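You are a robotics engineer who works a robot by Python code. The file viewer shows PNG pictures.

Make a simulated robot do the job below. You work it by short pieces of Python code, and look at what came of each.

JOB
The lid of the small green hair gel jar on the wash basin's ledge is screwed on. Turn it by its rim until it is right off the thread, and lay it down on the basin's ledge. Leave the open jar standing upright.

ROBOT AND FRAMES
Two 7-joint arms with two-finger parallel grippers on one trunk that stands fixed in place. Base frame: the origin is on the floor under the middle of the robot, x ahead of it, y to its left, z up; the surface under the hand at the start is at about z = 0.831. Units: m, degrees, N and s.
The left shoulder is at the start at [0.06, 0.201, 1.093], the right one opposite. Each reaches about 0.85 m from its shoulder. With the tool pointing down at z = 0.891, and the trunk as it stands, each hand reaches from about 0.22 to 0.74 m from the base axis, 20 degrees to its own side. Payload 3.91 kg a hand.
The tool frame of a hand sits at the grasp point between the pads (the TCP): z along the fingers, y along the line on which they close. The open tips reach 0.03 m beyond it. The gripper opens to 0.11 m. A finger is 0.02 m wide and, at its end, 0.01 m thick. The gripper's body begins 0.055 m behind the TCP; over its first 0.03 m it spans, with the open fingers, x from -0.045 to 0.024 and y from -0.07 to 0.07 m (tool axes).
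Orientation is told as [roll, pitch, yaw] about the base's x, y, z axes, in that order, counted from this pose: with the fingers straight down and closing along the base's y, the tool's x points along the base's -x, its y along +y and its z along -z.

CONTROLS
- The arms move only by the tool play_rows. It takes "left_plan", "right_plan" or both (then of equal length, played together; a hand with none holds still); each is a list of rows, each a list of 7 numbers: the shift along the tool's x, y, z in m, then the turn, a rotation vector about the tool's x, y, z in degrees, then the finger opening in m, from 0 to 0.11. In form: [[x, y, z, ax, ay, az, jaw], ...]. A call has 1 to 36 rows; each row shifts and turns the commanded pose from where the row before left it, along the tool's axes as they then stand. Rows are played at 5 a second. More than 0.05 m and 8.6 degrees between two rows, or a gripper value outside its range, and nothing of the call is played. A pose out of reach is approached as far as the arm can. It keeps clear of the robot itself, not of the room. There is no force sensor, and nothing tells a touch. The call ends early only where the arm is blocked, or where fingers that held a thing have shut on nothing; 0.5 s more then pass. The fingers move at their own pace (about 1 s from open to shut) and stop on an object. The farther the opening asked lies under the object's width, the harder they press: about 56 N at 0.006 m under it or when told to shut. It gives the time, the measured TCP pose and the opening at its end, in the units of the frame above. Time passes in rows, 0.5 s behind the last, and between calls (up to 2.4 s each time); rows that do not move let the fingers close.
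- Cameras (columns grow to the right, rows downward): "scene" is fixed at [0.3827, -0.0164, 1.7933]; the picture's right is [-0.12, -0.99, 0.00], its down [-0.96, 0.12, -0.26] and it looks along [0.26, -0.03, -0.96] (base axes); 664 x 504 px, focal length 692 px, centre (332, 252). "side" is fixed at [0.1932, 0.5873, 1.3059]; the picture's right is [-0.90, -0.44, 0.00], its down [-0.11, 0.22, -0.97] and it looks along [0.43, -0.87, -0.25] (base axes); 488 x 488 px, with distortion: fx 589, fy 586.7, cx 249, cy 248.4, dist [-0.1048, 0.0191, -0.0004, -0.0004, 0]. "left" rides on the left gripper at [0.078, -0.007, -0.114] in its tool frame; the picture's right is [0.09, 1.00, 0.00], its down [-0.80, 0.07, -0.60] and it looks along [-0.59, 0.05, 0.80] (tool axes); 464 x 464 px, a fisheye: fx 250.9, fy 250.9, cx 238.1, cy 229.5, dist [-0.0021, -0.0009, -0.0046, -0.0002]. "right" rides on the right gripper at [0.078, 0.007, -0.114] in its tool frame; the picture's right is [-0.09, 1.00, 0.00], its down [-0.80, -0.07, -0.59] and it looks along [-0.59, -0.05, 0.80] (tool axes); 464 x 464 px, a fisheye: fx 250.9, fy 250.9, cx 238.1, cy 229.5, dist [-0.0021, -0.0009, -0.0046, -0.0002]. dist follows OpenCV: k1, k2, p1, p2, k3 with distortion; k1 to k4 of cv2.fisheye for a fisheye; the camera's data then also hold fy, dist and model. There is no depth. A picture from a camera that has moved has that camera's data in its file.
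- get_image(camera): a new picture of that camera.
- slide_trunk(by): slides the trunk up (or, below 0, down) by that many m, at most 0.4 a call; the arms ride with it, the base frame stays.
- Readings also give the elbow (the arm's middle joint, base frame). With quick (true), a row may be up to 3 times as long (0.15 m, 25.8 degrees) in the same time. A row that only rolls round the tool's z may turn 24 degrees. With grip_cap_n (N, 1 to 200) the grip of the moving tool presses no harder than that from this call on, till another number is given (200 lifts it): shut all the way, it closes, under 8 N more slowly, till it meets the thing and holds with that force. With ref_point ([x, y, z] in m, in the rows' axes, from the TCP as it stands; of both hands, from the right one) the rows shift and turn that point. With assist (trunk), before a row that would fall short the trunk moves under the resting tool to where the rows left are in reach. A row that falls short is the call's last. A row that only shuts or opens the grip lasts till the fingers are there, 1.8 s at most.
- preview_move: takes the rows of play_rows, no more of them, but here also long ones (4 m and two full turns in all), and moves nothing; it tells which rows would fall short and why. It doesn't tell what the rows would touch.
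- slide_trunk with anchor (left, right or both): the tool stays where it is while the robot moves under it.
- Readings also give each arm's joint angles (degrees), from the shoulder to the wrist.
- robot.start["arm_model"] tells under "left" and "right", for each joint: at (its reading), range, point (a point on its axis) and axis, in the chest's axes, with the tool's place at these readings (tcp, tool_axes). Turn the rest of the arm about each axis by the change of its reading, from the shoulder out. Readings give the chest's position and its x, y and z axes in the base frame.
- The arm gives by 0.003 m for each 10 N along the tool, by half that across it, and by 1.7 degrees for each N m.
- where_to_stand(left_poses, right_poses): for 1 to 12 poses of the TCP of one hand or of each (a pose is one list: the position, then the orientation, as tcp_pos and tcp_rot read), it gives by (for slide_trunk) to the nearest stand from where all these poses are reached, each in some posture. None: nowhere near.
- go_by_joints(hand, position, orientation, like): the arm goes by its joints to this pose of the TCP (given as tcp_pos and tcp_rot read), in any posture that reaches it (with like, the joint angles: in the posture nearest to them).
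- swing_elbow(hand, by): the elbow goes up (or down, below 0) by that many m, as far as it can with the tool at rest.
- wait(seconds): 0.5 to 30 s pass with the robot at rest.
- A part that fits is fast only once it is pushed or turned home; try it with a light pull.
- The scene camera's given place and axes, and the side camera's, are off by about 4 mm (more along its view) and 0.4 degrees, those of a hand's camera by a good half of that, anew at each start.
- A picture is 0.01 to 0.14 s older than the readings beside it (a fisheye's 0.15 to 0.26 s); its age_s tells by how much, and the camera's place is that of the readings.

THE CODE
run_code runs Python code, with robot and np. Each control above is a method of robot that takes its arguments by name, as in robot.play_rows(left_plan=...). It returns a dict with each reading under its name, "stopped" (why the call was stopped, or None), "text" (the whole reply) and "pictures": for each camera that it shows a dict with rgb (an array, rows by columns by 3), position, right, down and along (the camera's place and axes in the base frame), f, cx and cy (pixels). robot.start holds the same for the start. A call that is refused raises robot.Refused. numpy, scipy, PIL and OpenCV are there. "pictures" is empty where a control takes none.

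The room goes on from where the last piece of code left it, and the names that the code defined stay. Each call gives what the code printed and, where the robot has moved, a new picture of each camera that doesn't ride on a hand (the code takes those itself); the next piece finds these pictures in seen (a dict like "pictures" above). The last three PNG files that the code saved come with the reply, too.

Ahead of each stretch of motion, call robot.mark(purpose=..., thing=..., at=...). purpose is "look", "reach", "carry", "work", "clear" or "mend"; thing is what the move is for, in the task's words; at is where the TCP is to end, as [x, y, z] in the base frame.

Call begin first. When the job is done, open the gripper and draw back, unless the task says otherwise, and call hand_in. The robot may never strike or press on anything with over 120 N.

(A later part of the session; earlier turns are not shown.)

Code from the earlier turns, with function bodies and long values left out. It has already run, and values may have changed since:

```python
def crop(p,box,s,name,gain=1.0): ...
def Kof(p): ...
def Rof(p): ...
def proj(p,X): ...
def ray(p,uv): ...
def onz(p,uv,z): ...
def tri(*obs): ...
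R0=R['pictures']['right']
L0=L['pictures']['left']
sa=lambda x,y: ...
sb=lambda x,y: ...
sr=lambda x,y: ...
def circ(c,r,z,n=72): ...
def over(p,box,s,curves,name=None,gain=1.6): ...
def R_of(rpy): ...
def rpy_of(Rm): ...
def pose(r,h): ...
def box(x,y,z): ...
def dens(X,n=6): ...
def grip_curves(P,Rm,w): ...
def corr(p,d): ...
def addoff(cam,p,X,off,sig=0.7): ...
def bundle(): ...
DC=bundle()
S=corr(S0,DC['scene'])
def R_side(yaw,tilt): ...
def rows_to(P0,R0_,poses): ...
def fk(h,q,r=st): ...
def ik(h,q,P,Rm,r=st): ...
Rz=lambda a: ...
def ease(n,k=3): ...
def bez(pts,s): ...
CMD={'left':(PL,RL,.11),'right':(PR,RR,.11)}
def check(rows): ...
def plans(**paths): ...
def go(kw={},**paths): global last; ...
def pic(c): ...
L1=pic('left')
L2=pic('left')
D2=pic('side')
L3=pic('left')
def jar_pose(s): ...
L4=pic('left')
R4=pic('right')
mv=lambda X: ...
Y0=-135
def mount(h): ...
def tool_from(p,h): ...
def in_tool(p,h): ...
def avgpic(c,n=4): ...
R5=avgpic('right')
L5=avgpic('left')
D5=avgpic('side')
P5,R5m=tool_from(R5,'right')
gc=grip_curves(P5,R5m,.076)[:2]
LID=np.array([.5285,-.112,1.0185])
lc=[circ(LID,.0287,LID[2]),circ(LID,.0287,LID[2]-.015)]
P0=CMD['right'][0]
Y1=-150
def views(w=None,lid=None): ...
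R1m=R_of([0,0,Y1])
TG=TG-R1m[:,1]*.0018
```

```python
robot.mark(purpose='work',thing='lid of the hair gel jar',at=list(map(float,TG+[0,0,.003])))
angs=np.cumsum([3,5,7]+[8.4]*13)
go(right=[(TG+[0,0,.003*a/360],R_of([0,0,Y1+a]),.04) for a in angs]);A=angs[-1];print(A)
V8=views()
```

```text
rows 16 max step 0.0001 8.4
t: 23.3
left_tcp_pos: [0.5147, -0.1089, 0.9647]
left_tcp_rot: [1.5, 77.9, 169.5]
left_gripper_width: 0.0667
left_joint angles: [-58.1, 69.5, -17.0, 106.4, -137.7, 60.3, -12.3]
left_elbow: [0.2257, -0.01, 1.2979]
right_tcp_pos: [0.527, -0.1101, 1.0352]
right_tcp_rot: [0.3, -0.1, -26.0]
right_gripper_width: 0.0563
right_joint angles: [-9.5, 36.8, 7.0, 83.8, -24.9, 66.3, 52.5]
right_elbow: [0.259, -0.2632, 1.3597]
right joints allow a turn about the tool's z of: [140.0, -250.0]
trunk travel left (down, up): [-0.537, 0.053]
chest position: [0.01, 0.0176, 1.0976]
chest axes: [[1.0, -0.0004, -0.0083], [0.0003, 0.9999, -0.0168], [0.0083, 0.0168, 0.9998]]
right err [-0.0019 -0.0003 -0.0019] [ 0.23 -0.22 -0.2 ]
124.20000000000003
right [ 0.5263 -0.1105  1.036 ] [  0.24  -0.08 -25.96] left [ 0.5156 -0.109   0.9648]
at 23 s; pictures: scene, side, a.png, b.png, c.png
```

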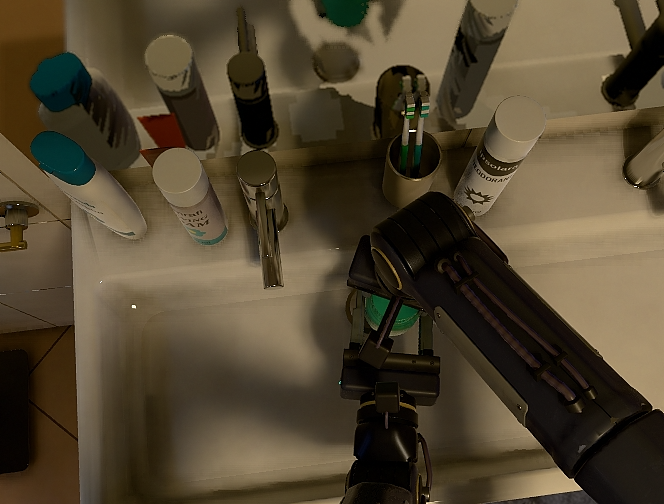

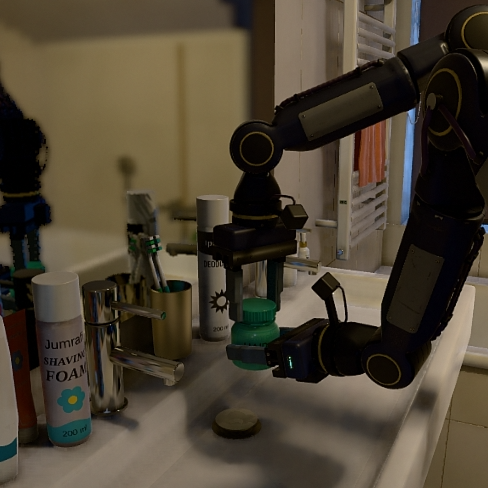

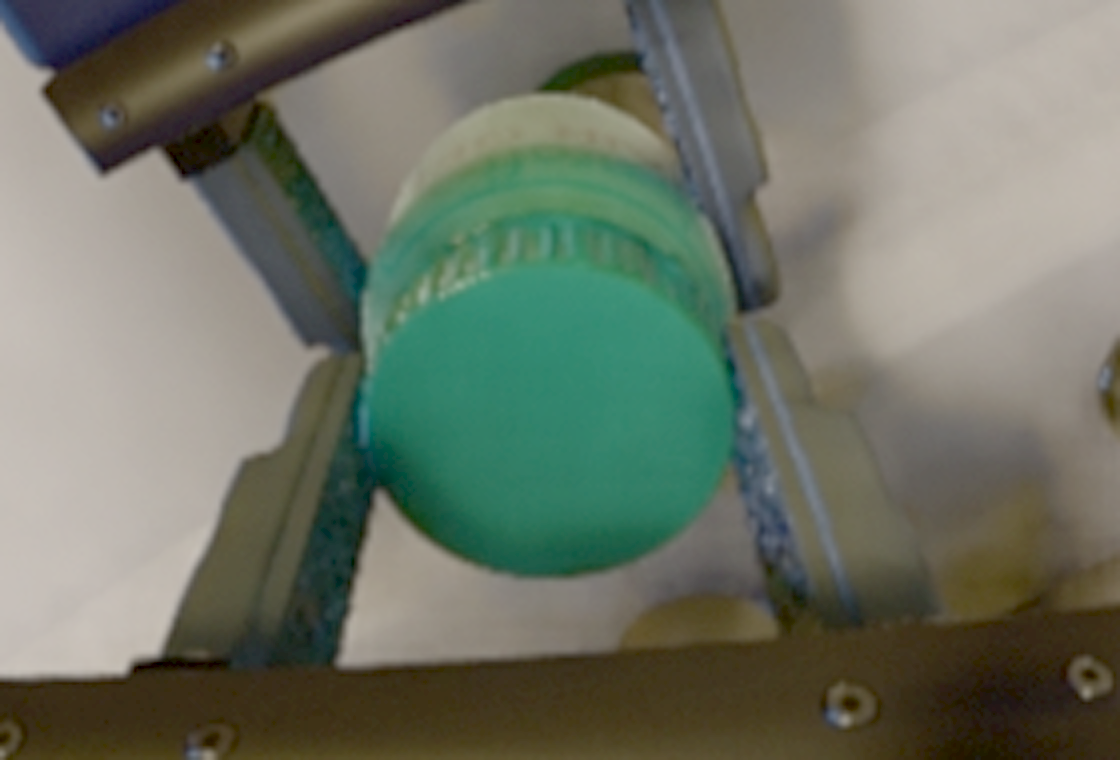

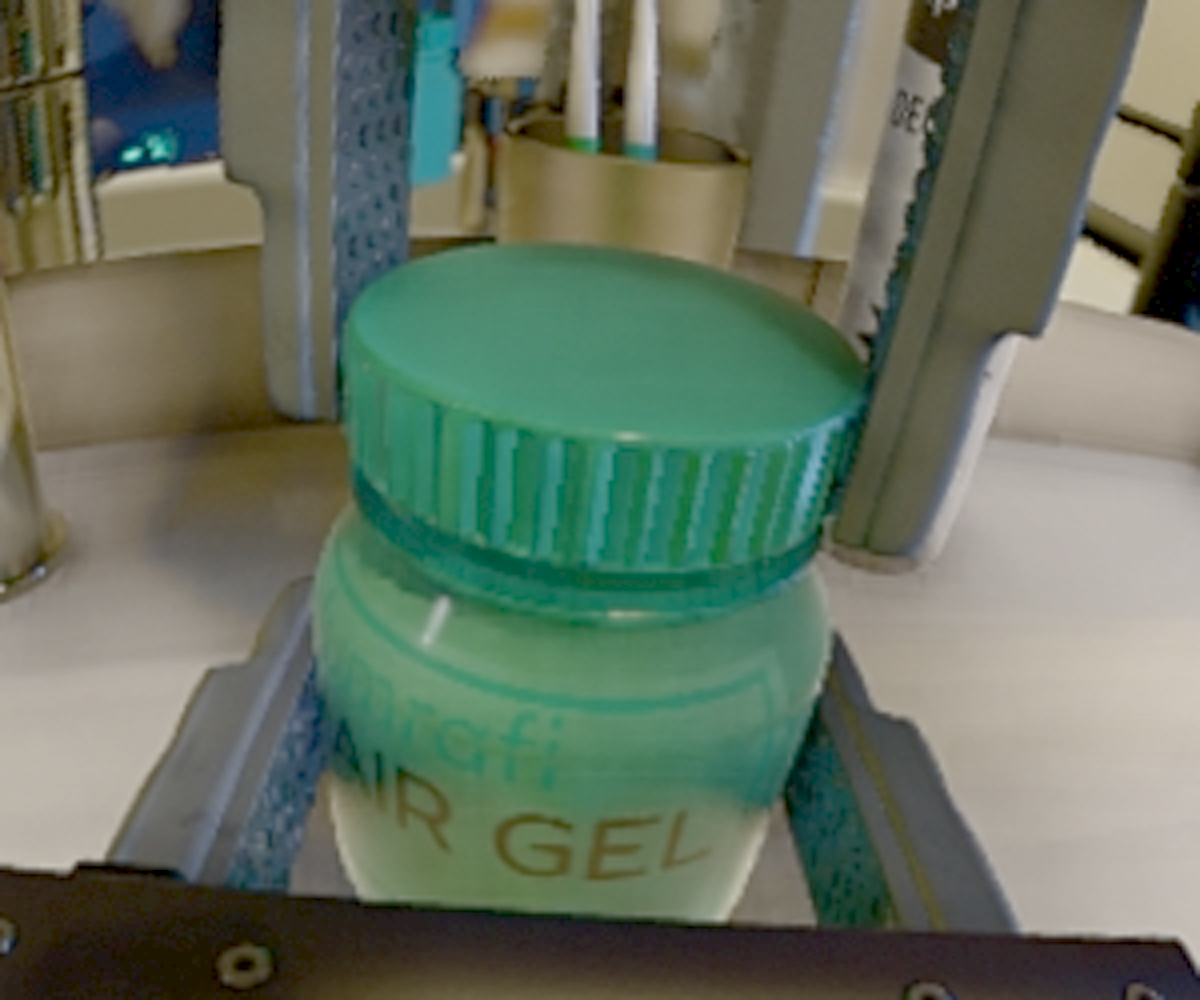

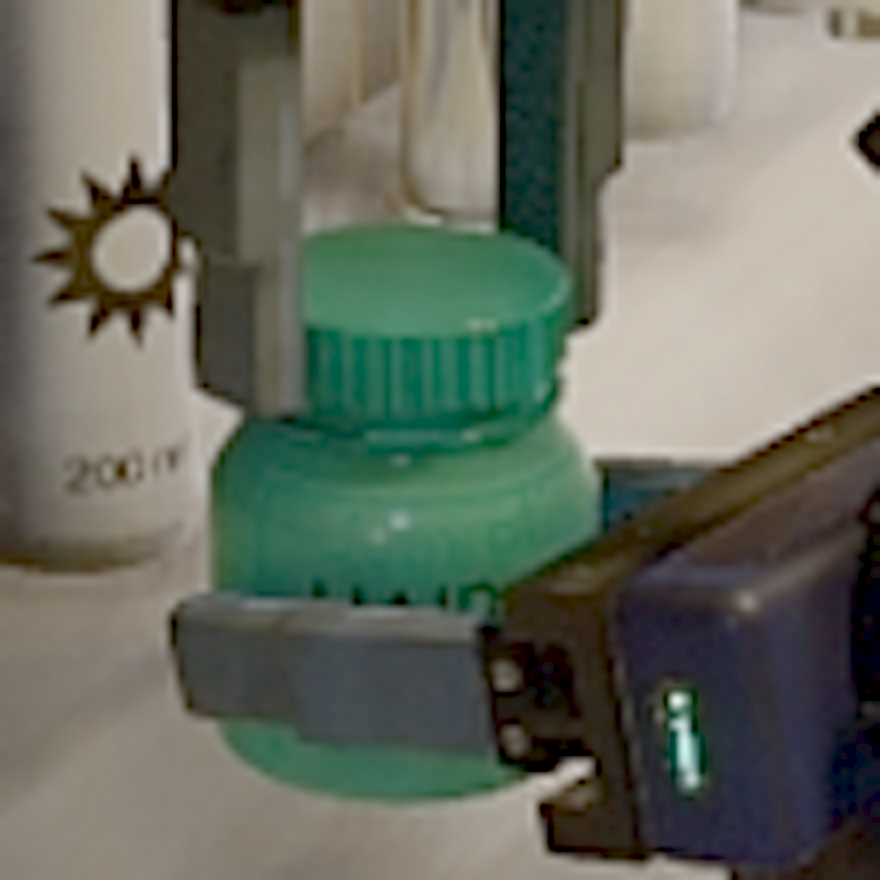

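```python
robot.mark(purpose='work',thing='lid of the hair gel jar',at=list(map(float,TG+[0,0,.004])))
angs=A+np.cumsum([5]+[8.4]*27+[4])
go(right=[(TG+[0,0,.003*A/360+.0045*(a-A)/360],R_of([0,0,Y1+a]),.04) for a in angs]);A=angs[-1];print(A,CMD['right'][0]-TG)
V9=views()
```

```text
rows 29 max step 0.0001 8.4
t: 29.8
left_tcp_pos: [0.5158, -0.1082, 0.9648]
left_tcp_rot: [1.0, 77.9, 168.8]
left_gripper_width: 0.0667
left_joint angles: [-58.1, 69.4, -17.1, 106.4, -137.7, 60.1, -12.5]
left_elbow: [0.2257, -0.01, 1.2979]
right_tcp_pos: [0.5279, -0.1106, 1.0374]
right_tcp_rot: [-0.1, -0.2, -150.1]
right_gripper_width: 0.0563
right_joint angles: [16.7, 47.1, 51.8, 83.1, -53.0, 81.1, -165.8]
right_elbow: [0.298, -0.3455, 1.285]
right joints allow a turn about the tool's z of: [360.0, -10.0]
trunk travel left (down, up): [-0.537, 0.053]
chest position: [0.0101, 0.0174, 1.097]
chest axes: [[1.0, -0.0004, -0.0083], [0.0003, 0.9999, -0.0166], [0.0083, 0.0166, 0.9998]]
right err [-0.001  -0.0008 -0.0027] [-0.01  0.22 -0.1 ]
360.0000000000001 [0.    0.    0.004]
right [ 0.5265 -0.1106  1.0381] [  -0.02   -0.14 -150.09] left [ 0.5155 -0.1079  0.9636]
at 30 s; pictures: scene, side, a.png, b.png, c.png
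```

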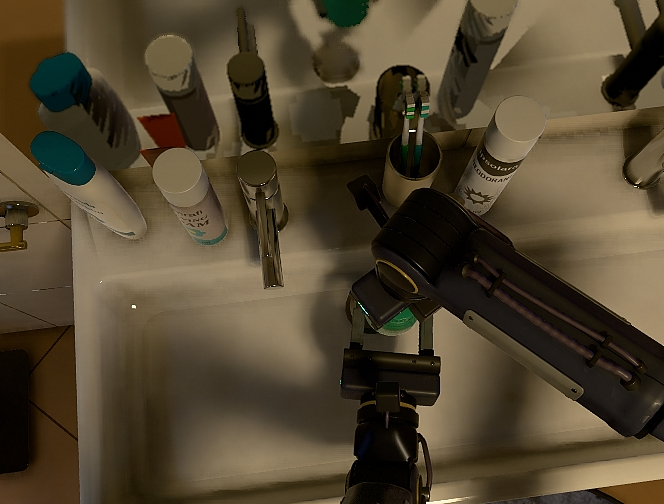

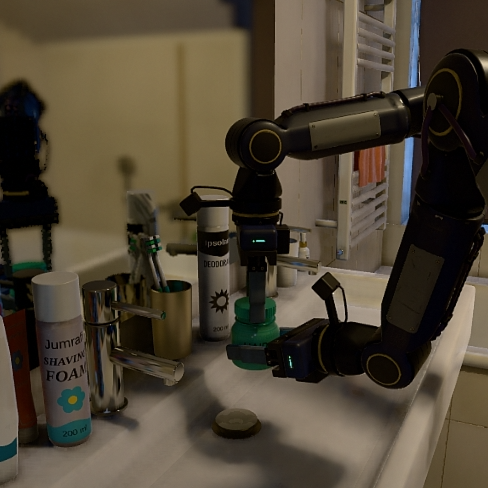

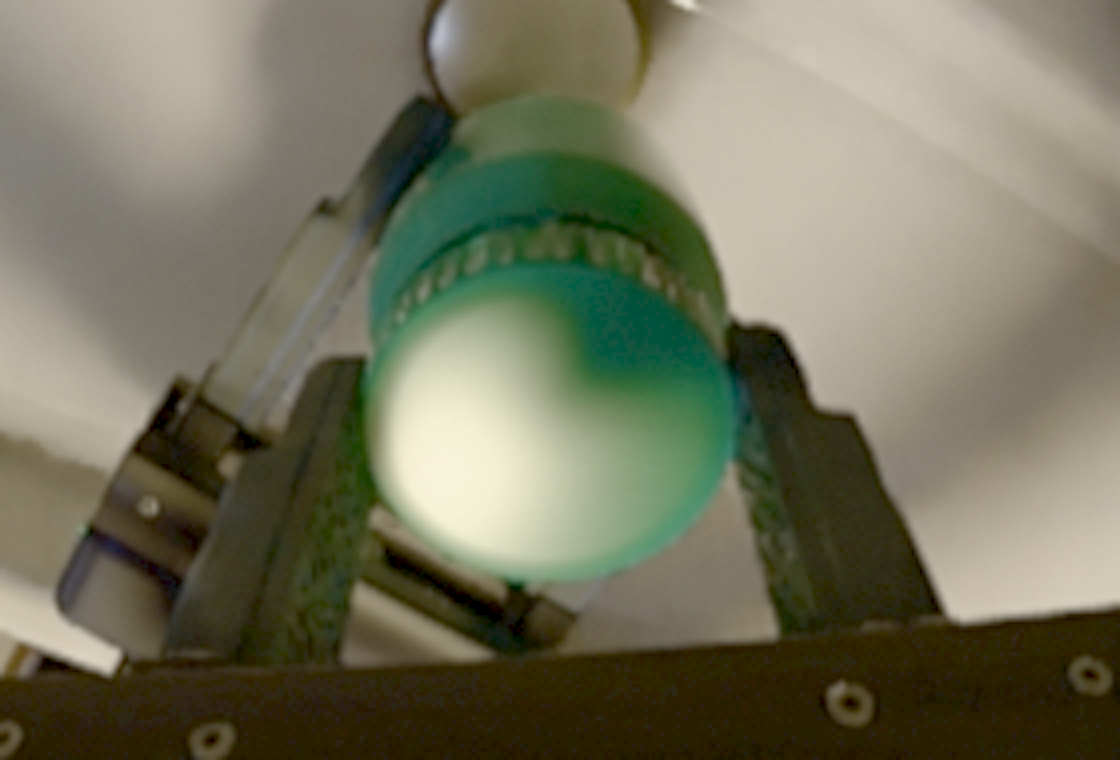

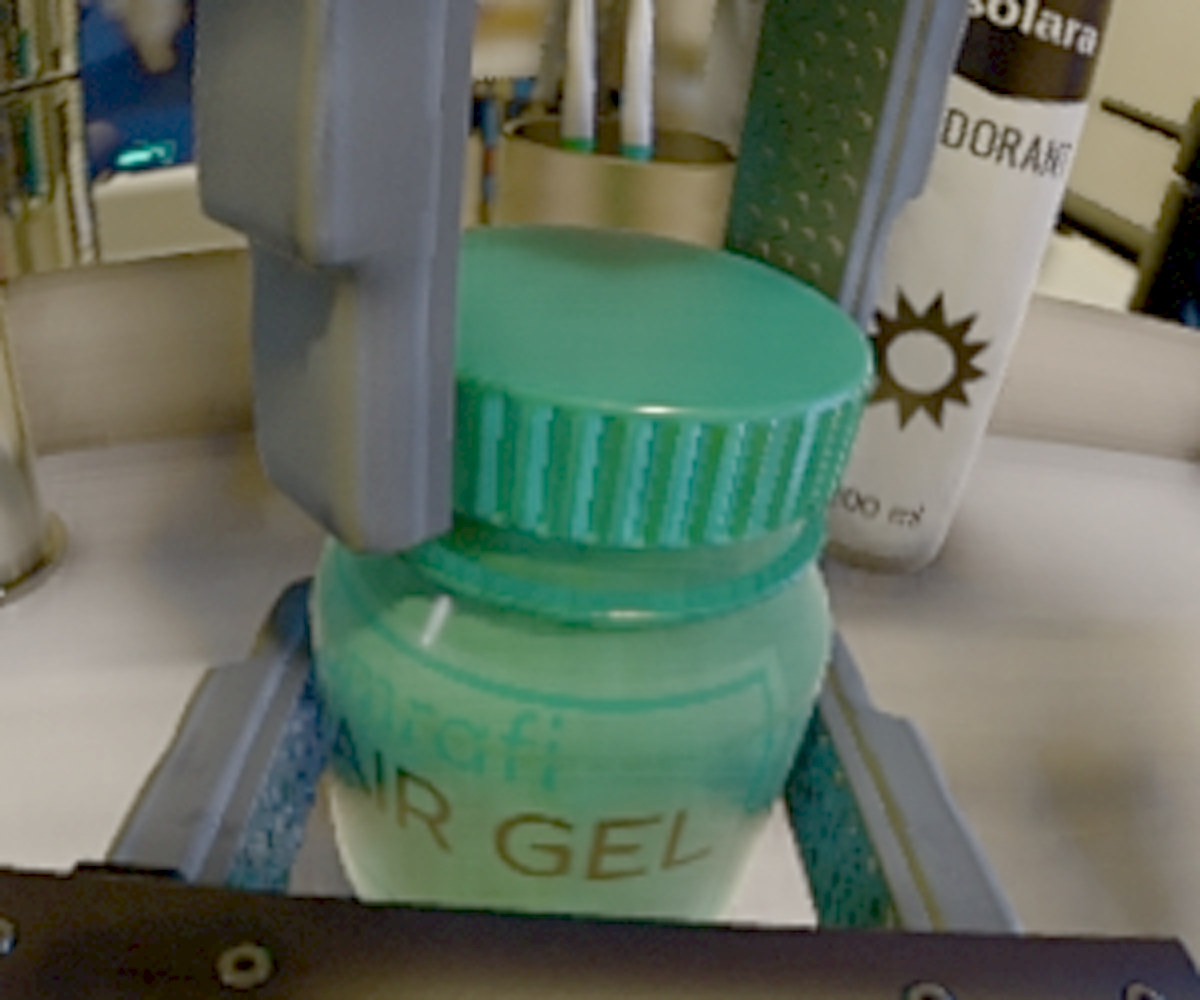

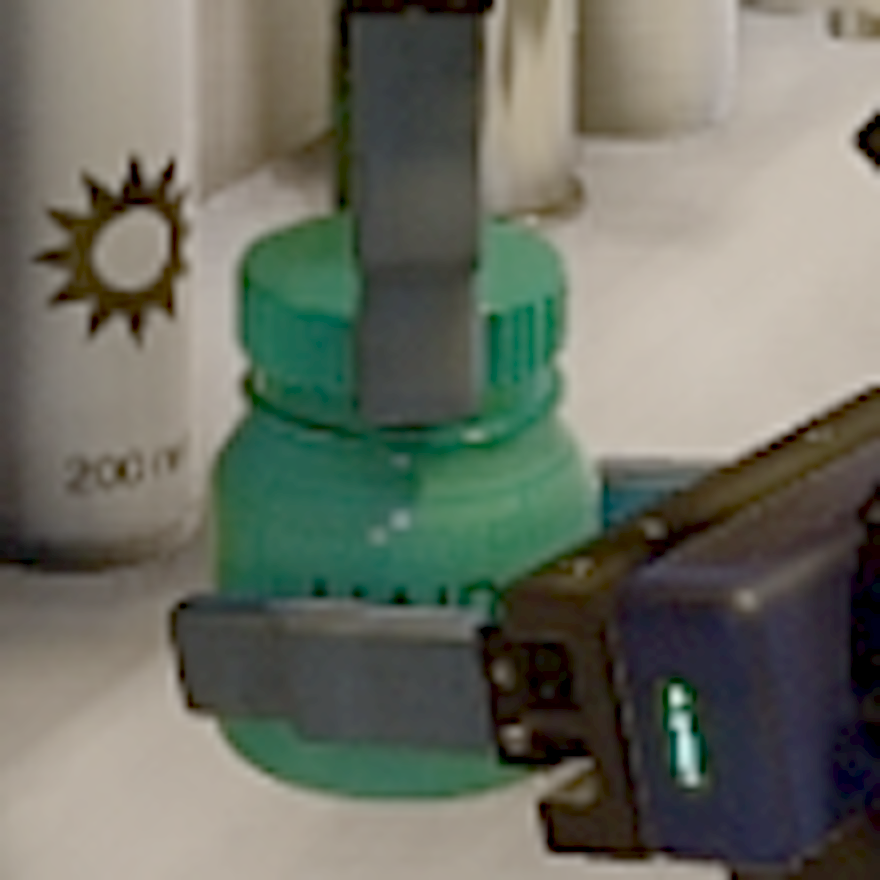

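```python
P0,Rc,_=CMD['right']
robot.mark(purpose='work',thing='lid of the hair gel jar',at=list(map(float,P0+[0,0,.004])))
go(right=[(P0+[0,0,.002],Rc,.04),(P0+[0,0,.004],Rc,.04)])
V10=views()
```

```text
rows 2 max step 0.002 0.0
t: 30.5
left_tcp_pos: [0.5141, -0.1098, 0.9642]
left_tcp_rot: [0.3, 77.9, 168.1]
left_gripper_width: 0.0667
left_joint angles: [-58.2, 69.4, -17.1, 106.5, -137.7, 60.3, -12.5]
left_elbow: [0.2257, -0.01, 1.2979]
right_tcp_pos: [0.5285, -0.1113, 1.0429]
right_tcp_rot: [0.0, -0.1, -150.1]
right_gripper_width: 0.0563
right_joint angles: [16.7, 46.6, 52.0, 82.9, -52.8, 81.4, -165.9]
right_elbow: [0.2948, -0.3477, 1.2856]
right joints allow a turn about the tool's z of: [360.0, -10.0]
trunk travel left (down, up): [-0.537, 0.053]
chest position: [0.0101, 0.0174, 1.097]
chest axes: [[1.0, -0.0005, -0.0084], [0.0003, 0.9999, -0.0166], [0.0084, 0.0166, 0.9998]]
right err [-0.0004 -0.0015 -0.0012] [-0.05  0.09 -0.1 ]
right [ 0.5257 -0.1108  1.0422] [  -0.03   -0.   -150.18] left [ 0.5159 -0.1094  0.964 ]
at 31 s; pictures: scene, side, a.png, b.png, c.png
```

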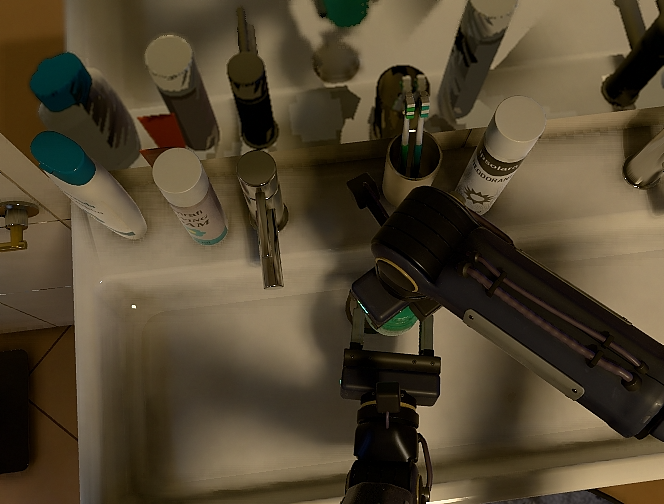

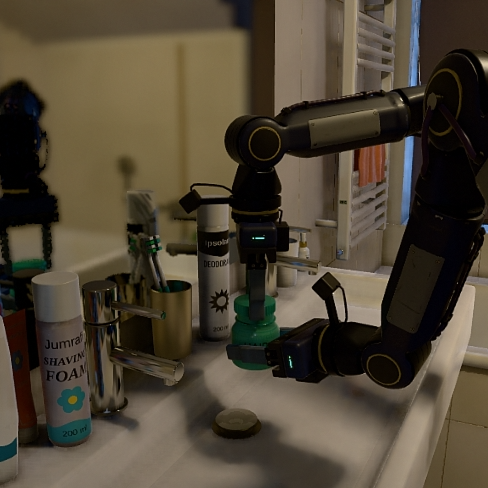

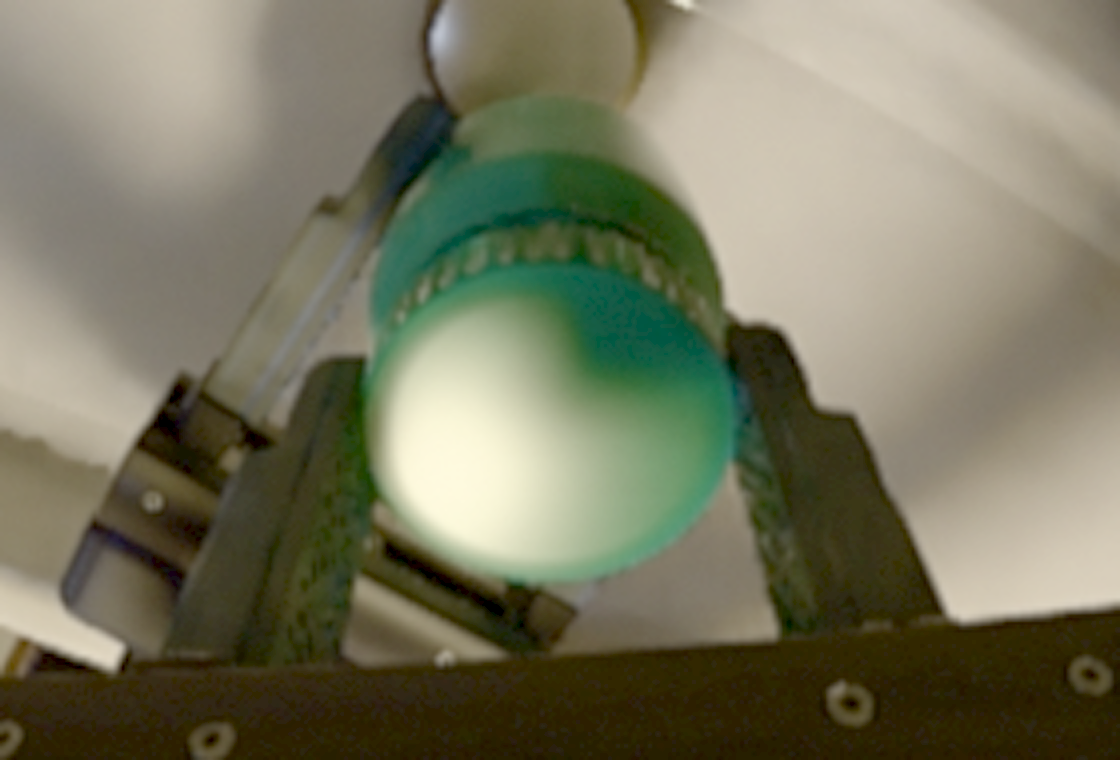

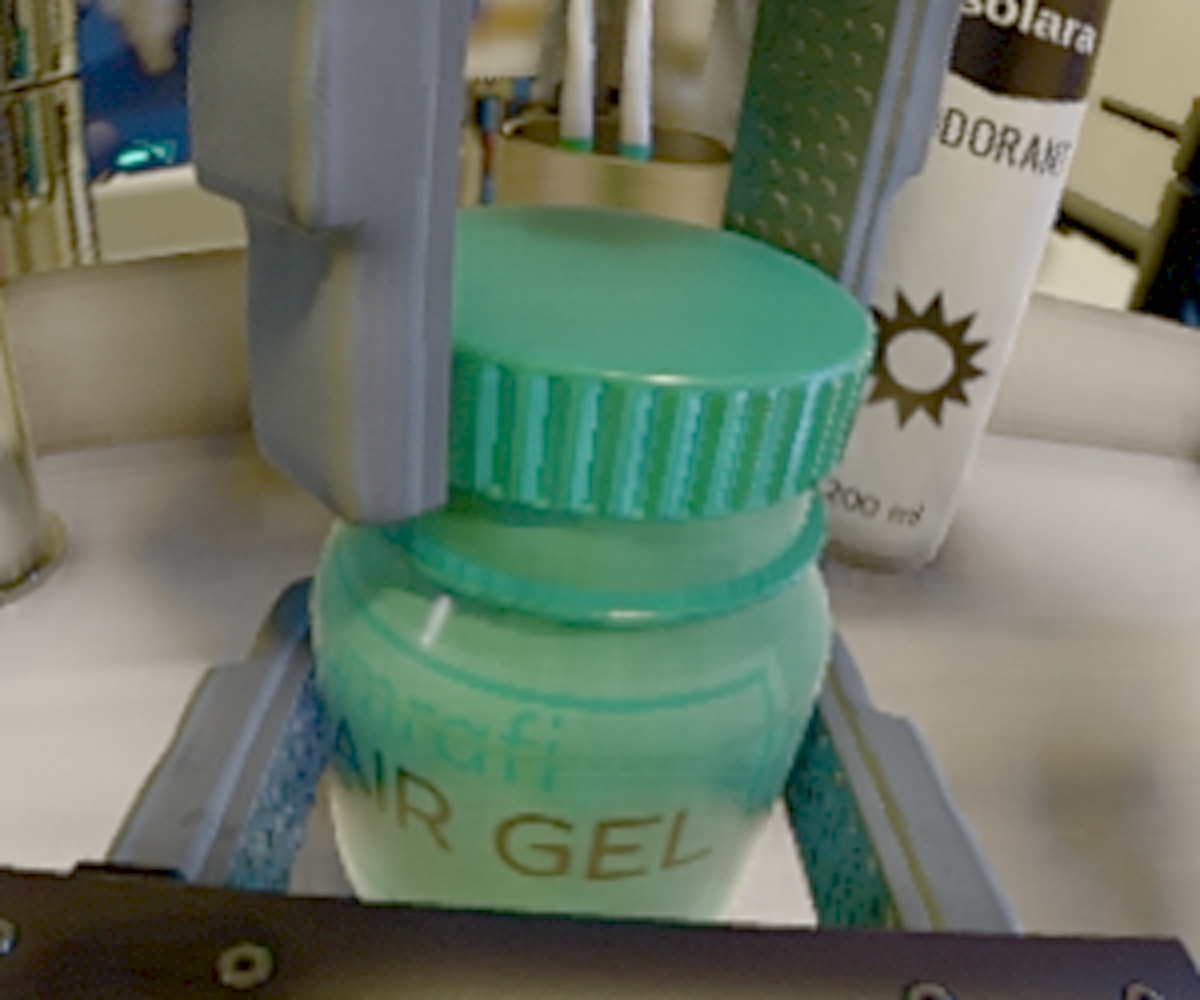

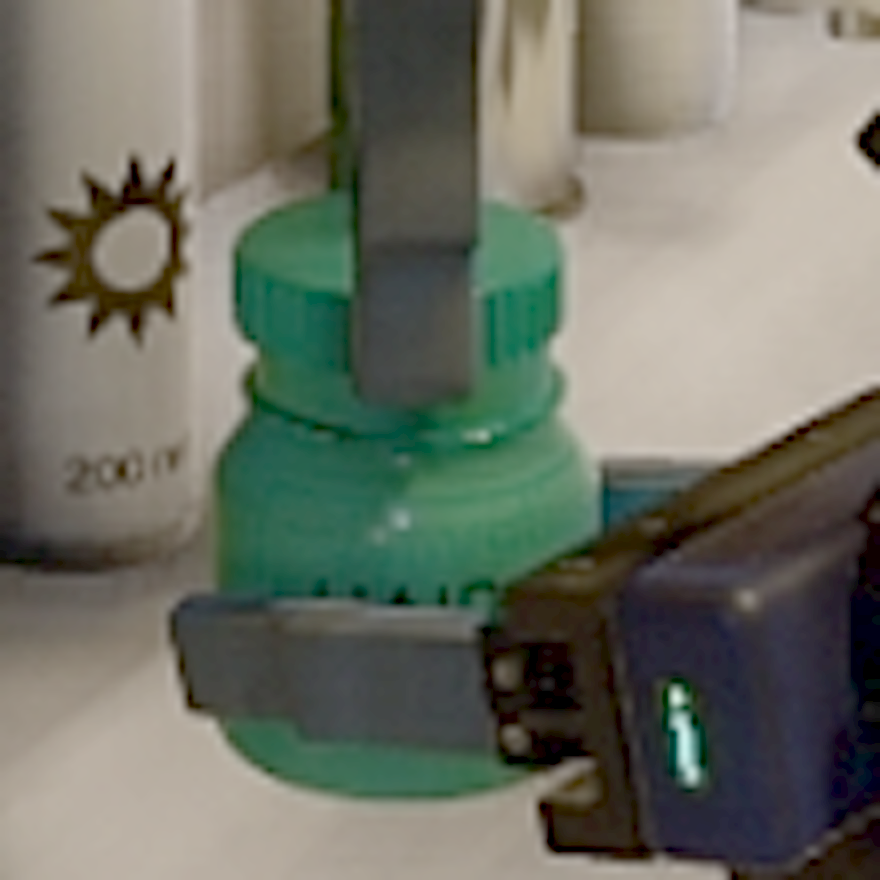

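```python
P0,Rc,_=CMD['right']
UP=P0+[0,0,.022];OV=np.array([.672,-.370,.945]);YE=25
path=[(P0+[0,0,z],Rc,.04) for z in(.005,.013,.022)]
n=25;v=np.r_[2.,np.full(n-3,3.),2,1];ss=np.cumsum(v)/v.sum()
for s in ss: path.append((bez([UP,UP+[0,-.01,.035],[.50,-.33,1.08],[.60,-.385,1.02],OV+[0,0,.03],OV],s),R_of([0,0,210+(YE-210)*s]),.04))
pts=np.vstack([dens(box((-.024,.024),(-.058,.058),(-.10,-.055))),dens(box((-.045,0),(-.025,.025),(-.10,-.055))),dens(box((-.01,.01),(-.055,.055),(-.055,.03))),dens(box((.07,.108),(-.01,.025),(-.14,-.10))),circ((0,0),.055,-.2),circ((0,0),.055,-.16),circ((0,0),.029,.031)])
obs={'deo':((.675,-.2525),.026,.89,1.14),'tap2':((.684,-.495),.025,.89,1.07),'lever2':((.62,-.495),.013,.96,1.055),'spout2':((.575,-.495),.013,.95,1.055),'cup':((.70,-.161),.036,.89,1.11),'lcam':((.41,-.085),.03,.9,1.10)}
for k,(c,r,z0,z1) in obs.items():
    m=9
    for P,Rm,w in path+[(OV-[0,0,.02],path[-1][1],0)]:
        X=pts@Rm.T+P;d=np.hypot(np.maximum(np.hypot(*(X[:,:2]-c).T)-r,0),np.maximum(np.maximum(X[:,2]-z1,z0-X[:,2]),0));m=min(m,d.min())
    print(k,round(m,3))
print('max x',max((pts@Rm.T+P)[:,0].max() for P,Rm,w in path))
print(np.array([p[0] for p in path])[::2])
pl=plans(right=path+[(OV-[0,0,.025],path[-1][1],.04)]);check(pl['right_plan']);print(robot.preview_move(**pl)['text'])
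c0=(.5277,-.1115)
over(corr(V10[2],DC['side']),(215,285,295,380),11,[circ(c0,.0285,1.0255),circ(c0,.0285,1.0115),circ(c0,.034,.938),circ(c0,.030,.932)],'a.png',2)
over(S,(440,90,664,260),5,[circ(OV,.0285,.891),np.array([[.627,-.2,.891],[.627,-.5,.891]])],'b.png')
over(corr(D2,DC['side']),(180,200,340,360),6,[circ(OV,.0285,.891),np.array([[.627,-.2,.891],[.627,-.5,.891]]),circ((.675,-.2525),.025,.891),circ((.684,-.495),.028,.891)],'c.png')
```

```text
deo 0.029
tap2 0.038
lever2 0.029
spout2 0.032
cup 0.075
lcam 0.041
max x 0.7269600808224002
[[ 0.5289 -0.1098  1.0491]
 [ 0.5289 -0.1098  1.0661]
 [ 0.528  -0.1221  1.0757]
 [ 0.527  -0.1536  1.0805]
 [ 0.5292 -0.1947  1.0787]
 [ 0.5364 -0.238   1.0715]
 [ 0.5493 -0.2784  1.0598]
 [ 0.5672 -0.3125  1.0448]
 [ 0.5889 -0.3386  1.0278]
 [ 0.6122 -0.3562  1.0097]
 [ 0.6348 -0.3662  0.9917]
 [ 0.654  -0.3702  0.9744]
 [ 0.6672 -0.3706  0.9587]
 [ 0.6719 -0.37    0.9471]]
rows 29 max step 0.025 7.82
every row is in reach
at 31 s; pictures: scene, side, a.png, b.png, c.png
```

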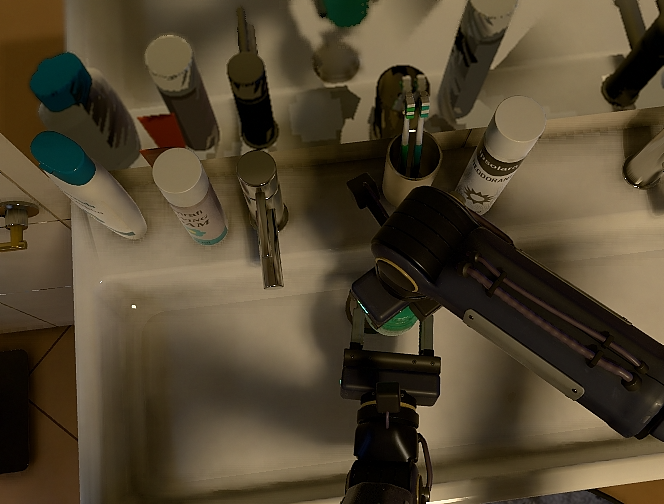

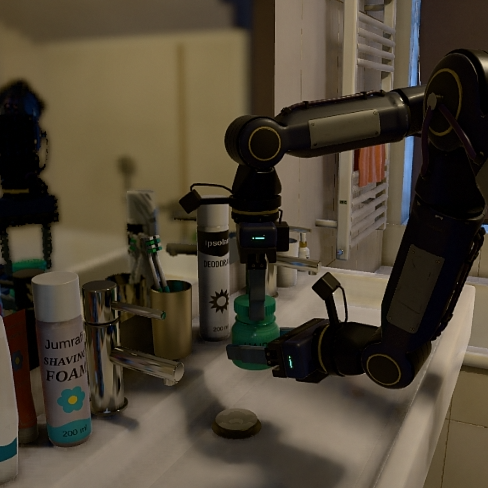

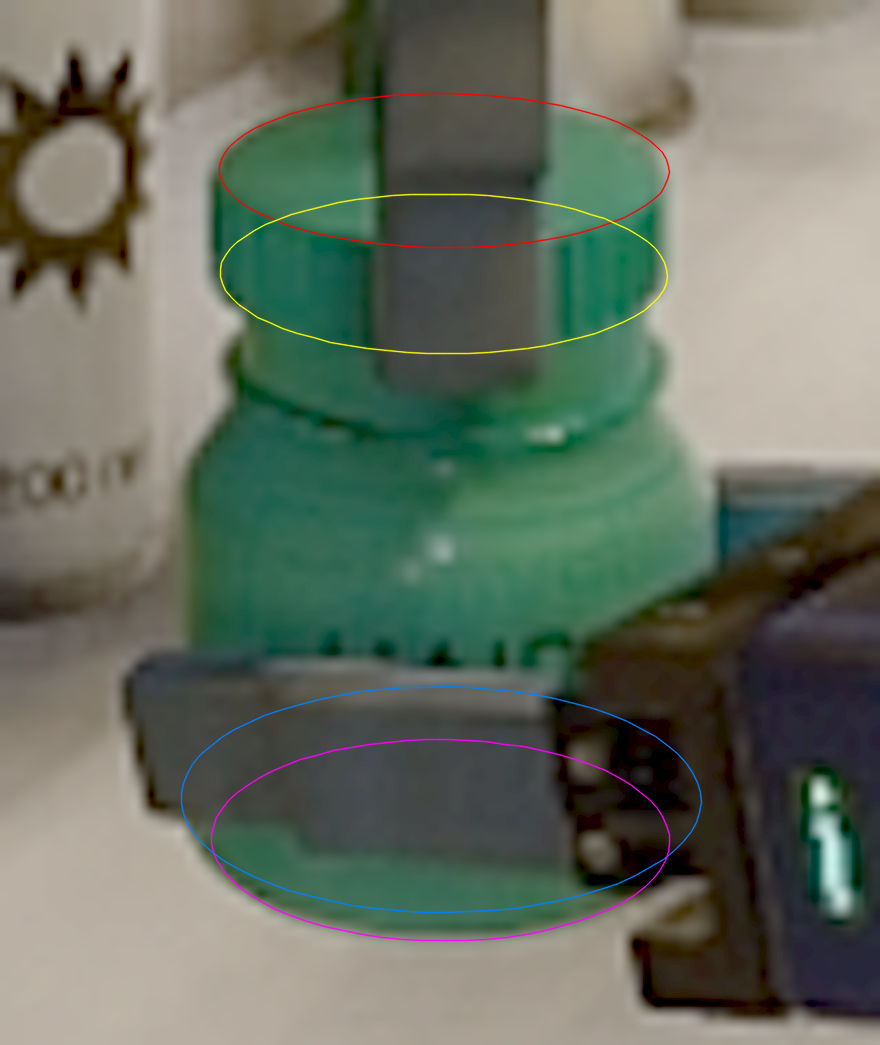

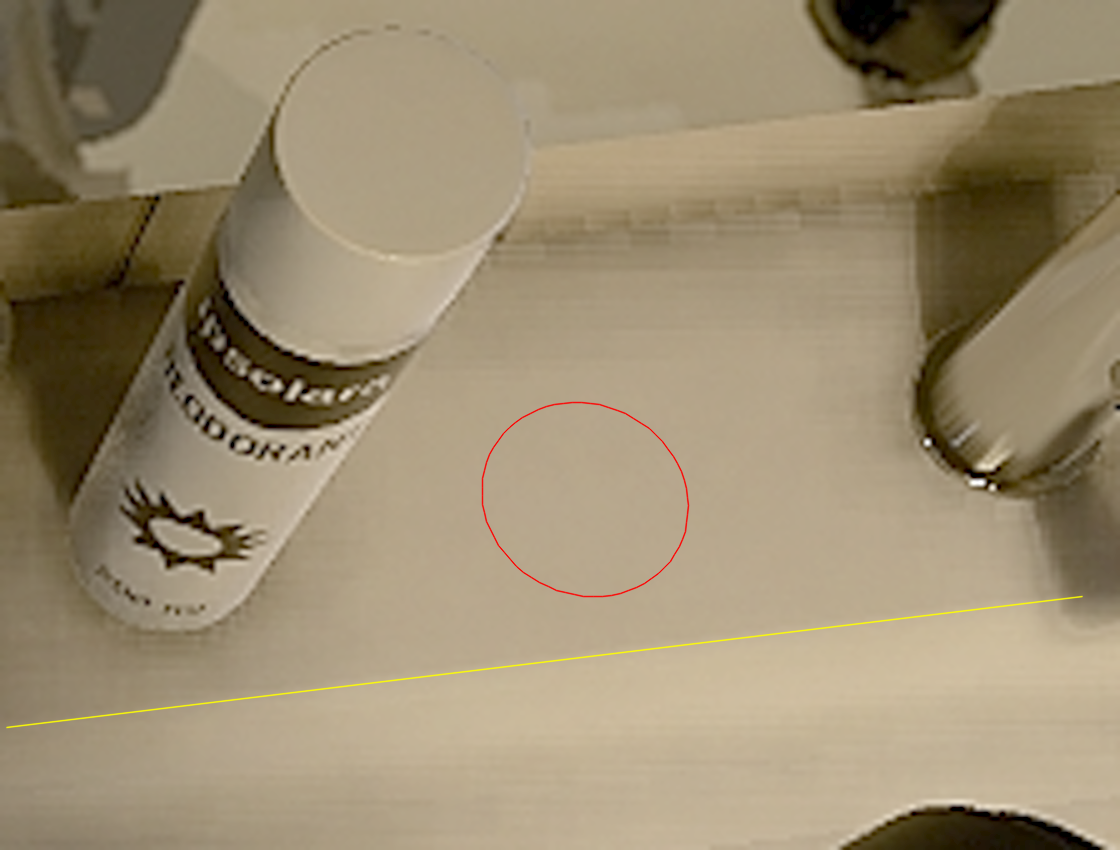

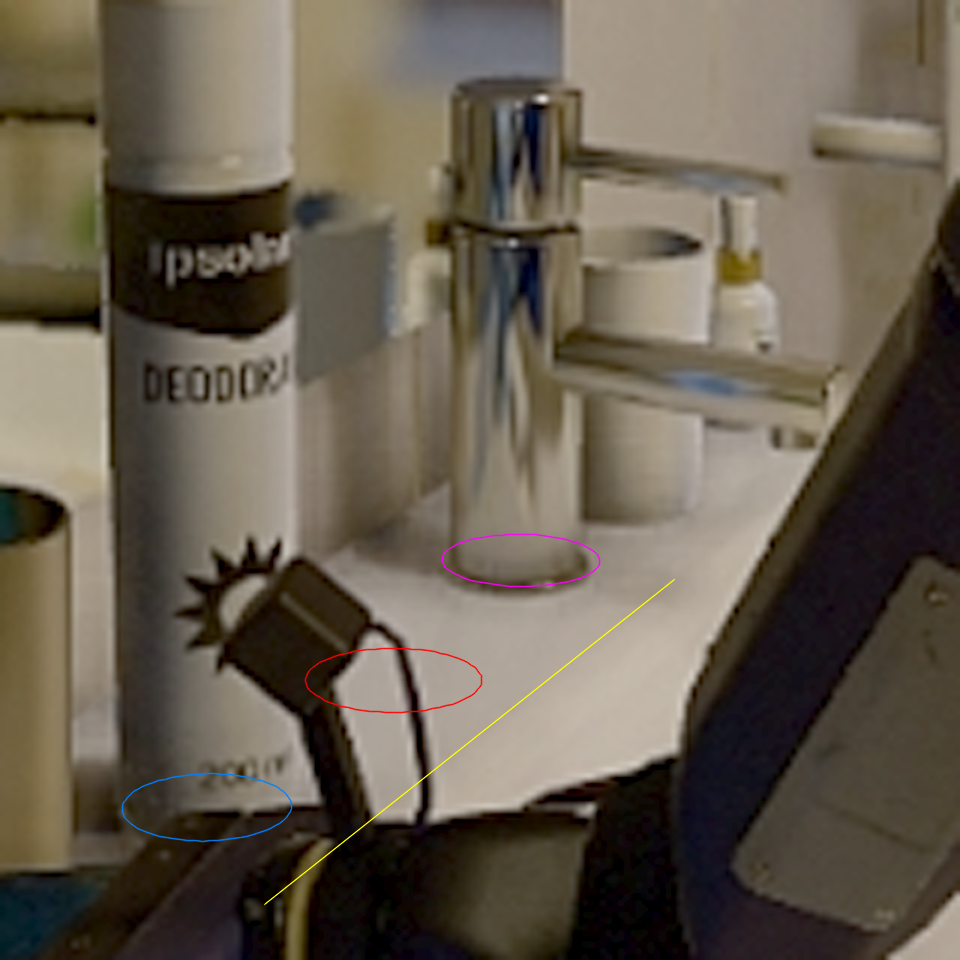

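```python
mx=(onz(S,(246,68),1.0655)[0]+.684)/2;print('mirror x',mx);assert mx>.738
robot.mark(purpose='carry',thing='lid of the hair gel jar',at=[.672,-.370,.925])
go(right=path)
R11=avgpic('right',2);D11=avgpic('side',3);L11=pic('left')
P,Rm=tool_from(R11,'right');print(P)
cs=[circ(P,.0285,P[2]-.0315),circ(P,.0285,.892)]
over(R11,(40,40,440,340),3,cs,'a.png',1.6)
over(corr(D11,DC['side']),(190,240,320,380),8,cs,'b.png',1.8)
over(L11,(100,30,464,280),3,[],'c.png',1.6)
```

```text
mirror x 0.7465201669881789
rows 28 max step 0.0224 7.82
t: 37.2
left_tcp_pos: [0.514, -0.1096, 0.9642]
left_tcp_rot: [0.3, 78.0, 168.1]
left_gripper_width: 0.0667
left_joint angles: [-58.3, 69.4, -17.1, 106.6, -137.8, 60.5, -12.4]
left_elbow: [0.2257, -0.01, 1.2979]
right_tcp_pos: [0.6697, -0.37, 0.943]
right_tcp_rot: [-0.1, 0.0, 24.9]
right_gripper_width: 0.0563
right_joint angles: [19.0, 67.1, 18.8, 27.8, -36.3, 82.6, -33.6]
right_elbow: [0.3556, -0.3441, 1.1796]
right joints allow a turn about the tool's z of: [210.0, -140.0]
trunk travel left (down, up): [-0.537, 0.053]
chest position: [0.0084, 0.0176, 1.0954]
chest axes: [[1.0, -0.0004, -0.0088], [0.0003, 0.9999, -0.0162], [0.0088, 0.0162, 0.9998]]
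right err [-0.0023  0.     -0.002 ] [-0.09 -0.04 -0.1 ]
[ 0.6716 -0.3695  0.9434]
at 37 s; pictures: scene, side, a.png, b.png, c.png
```

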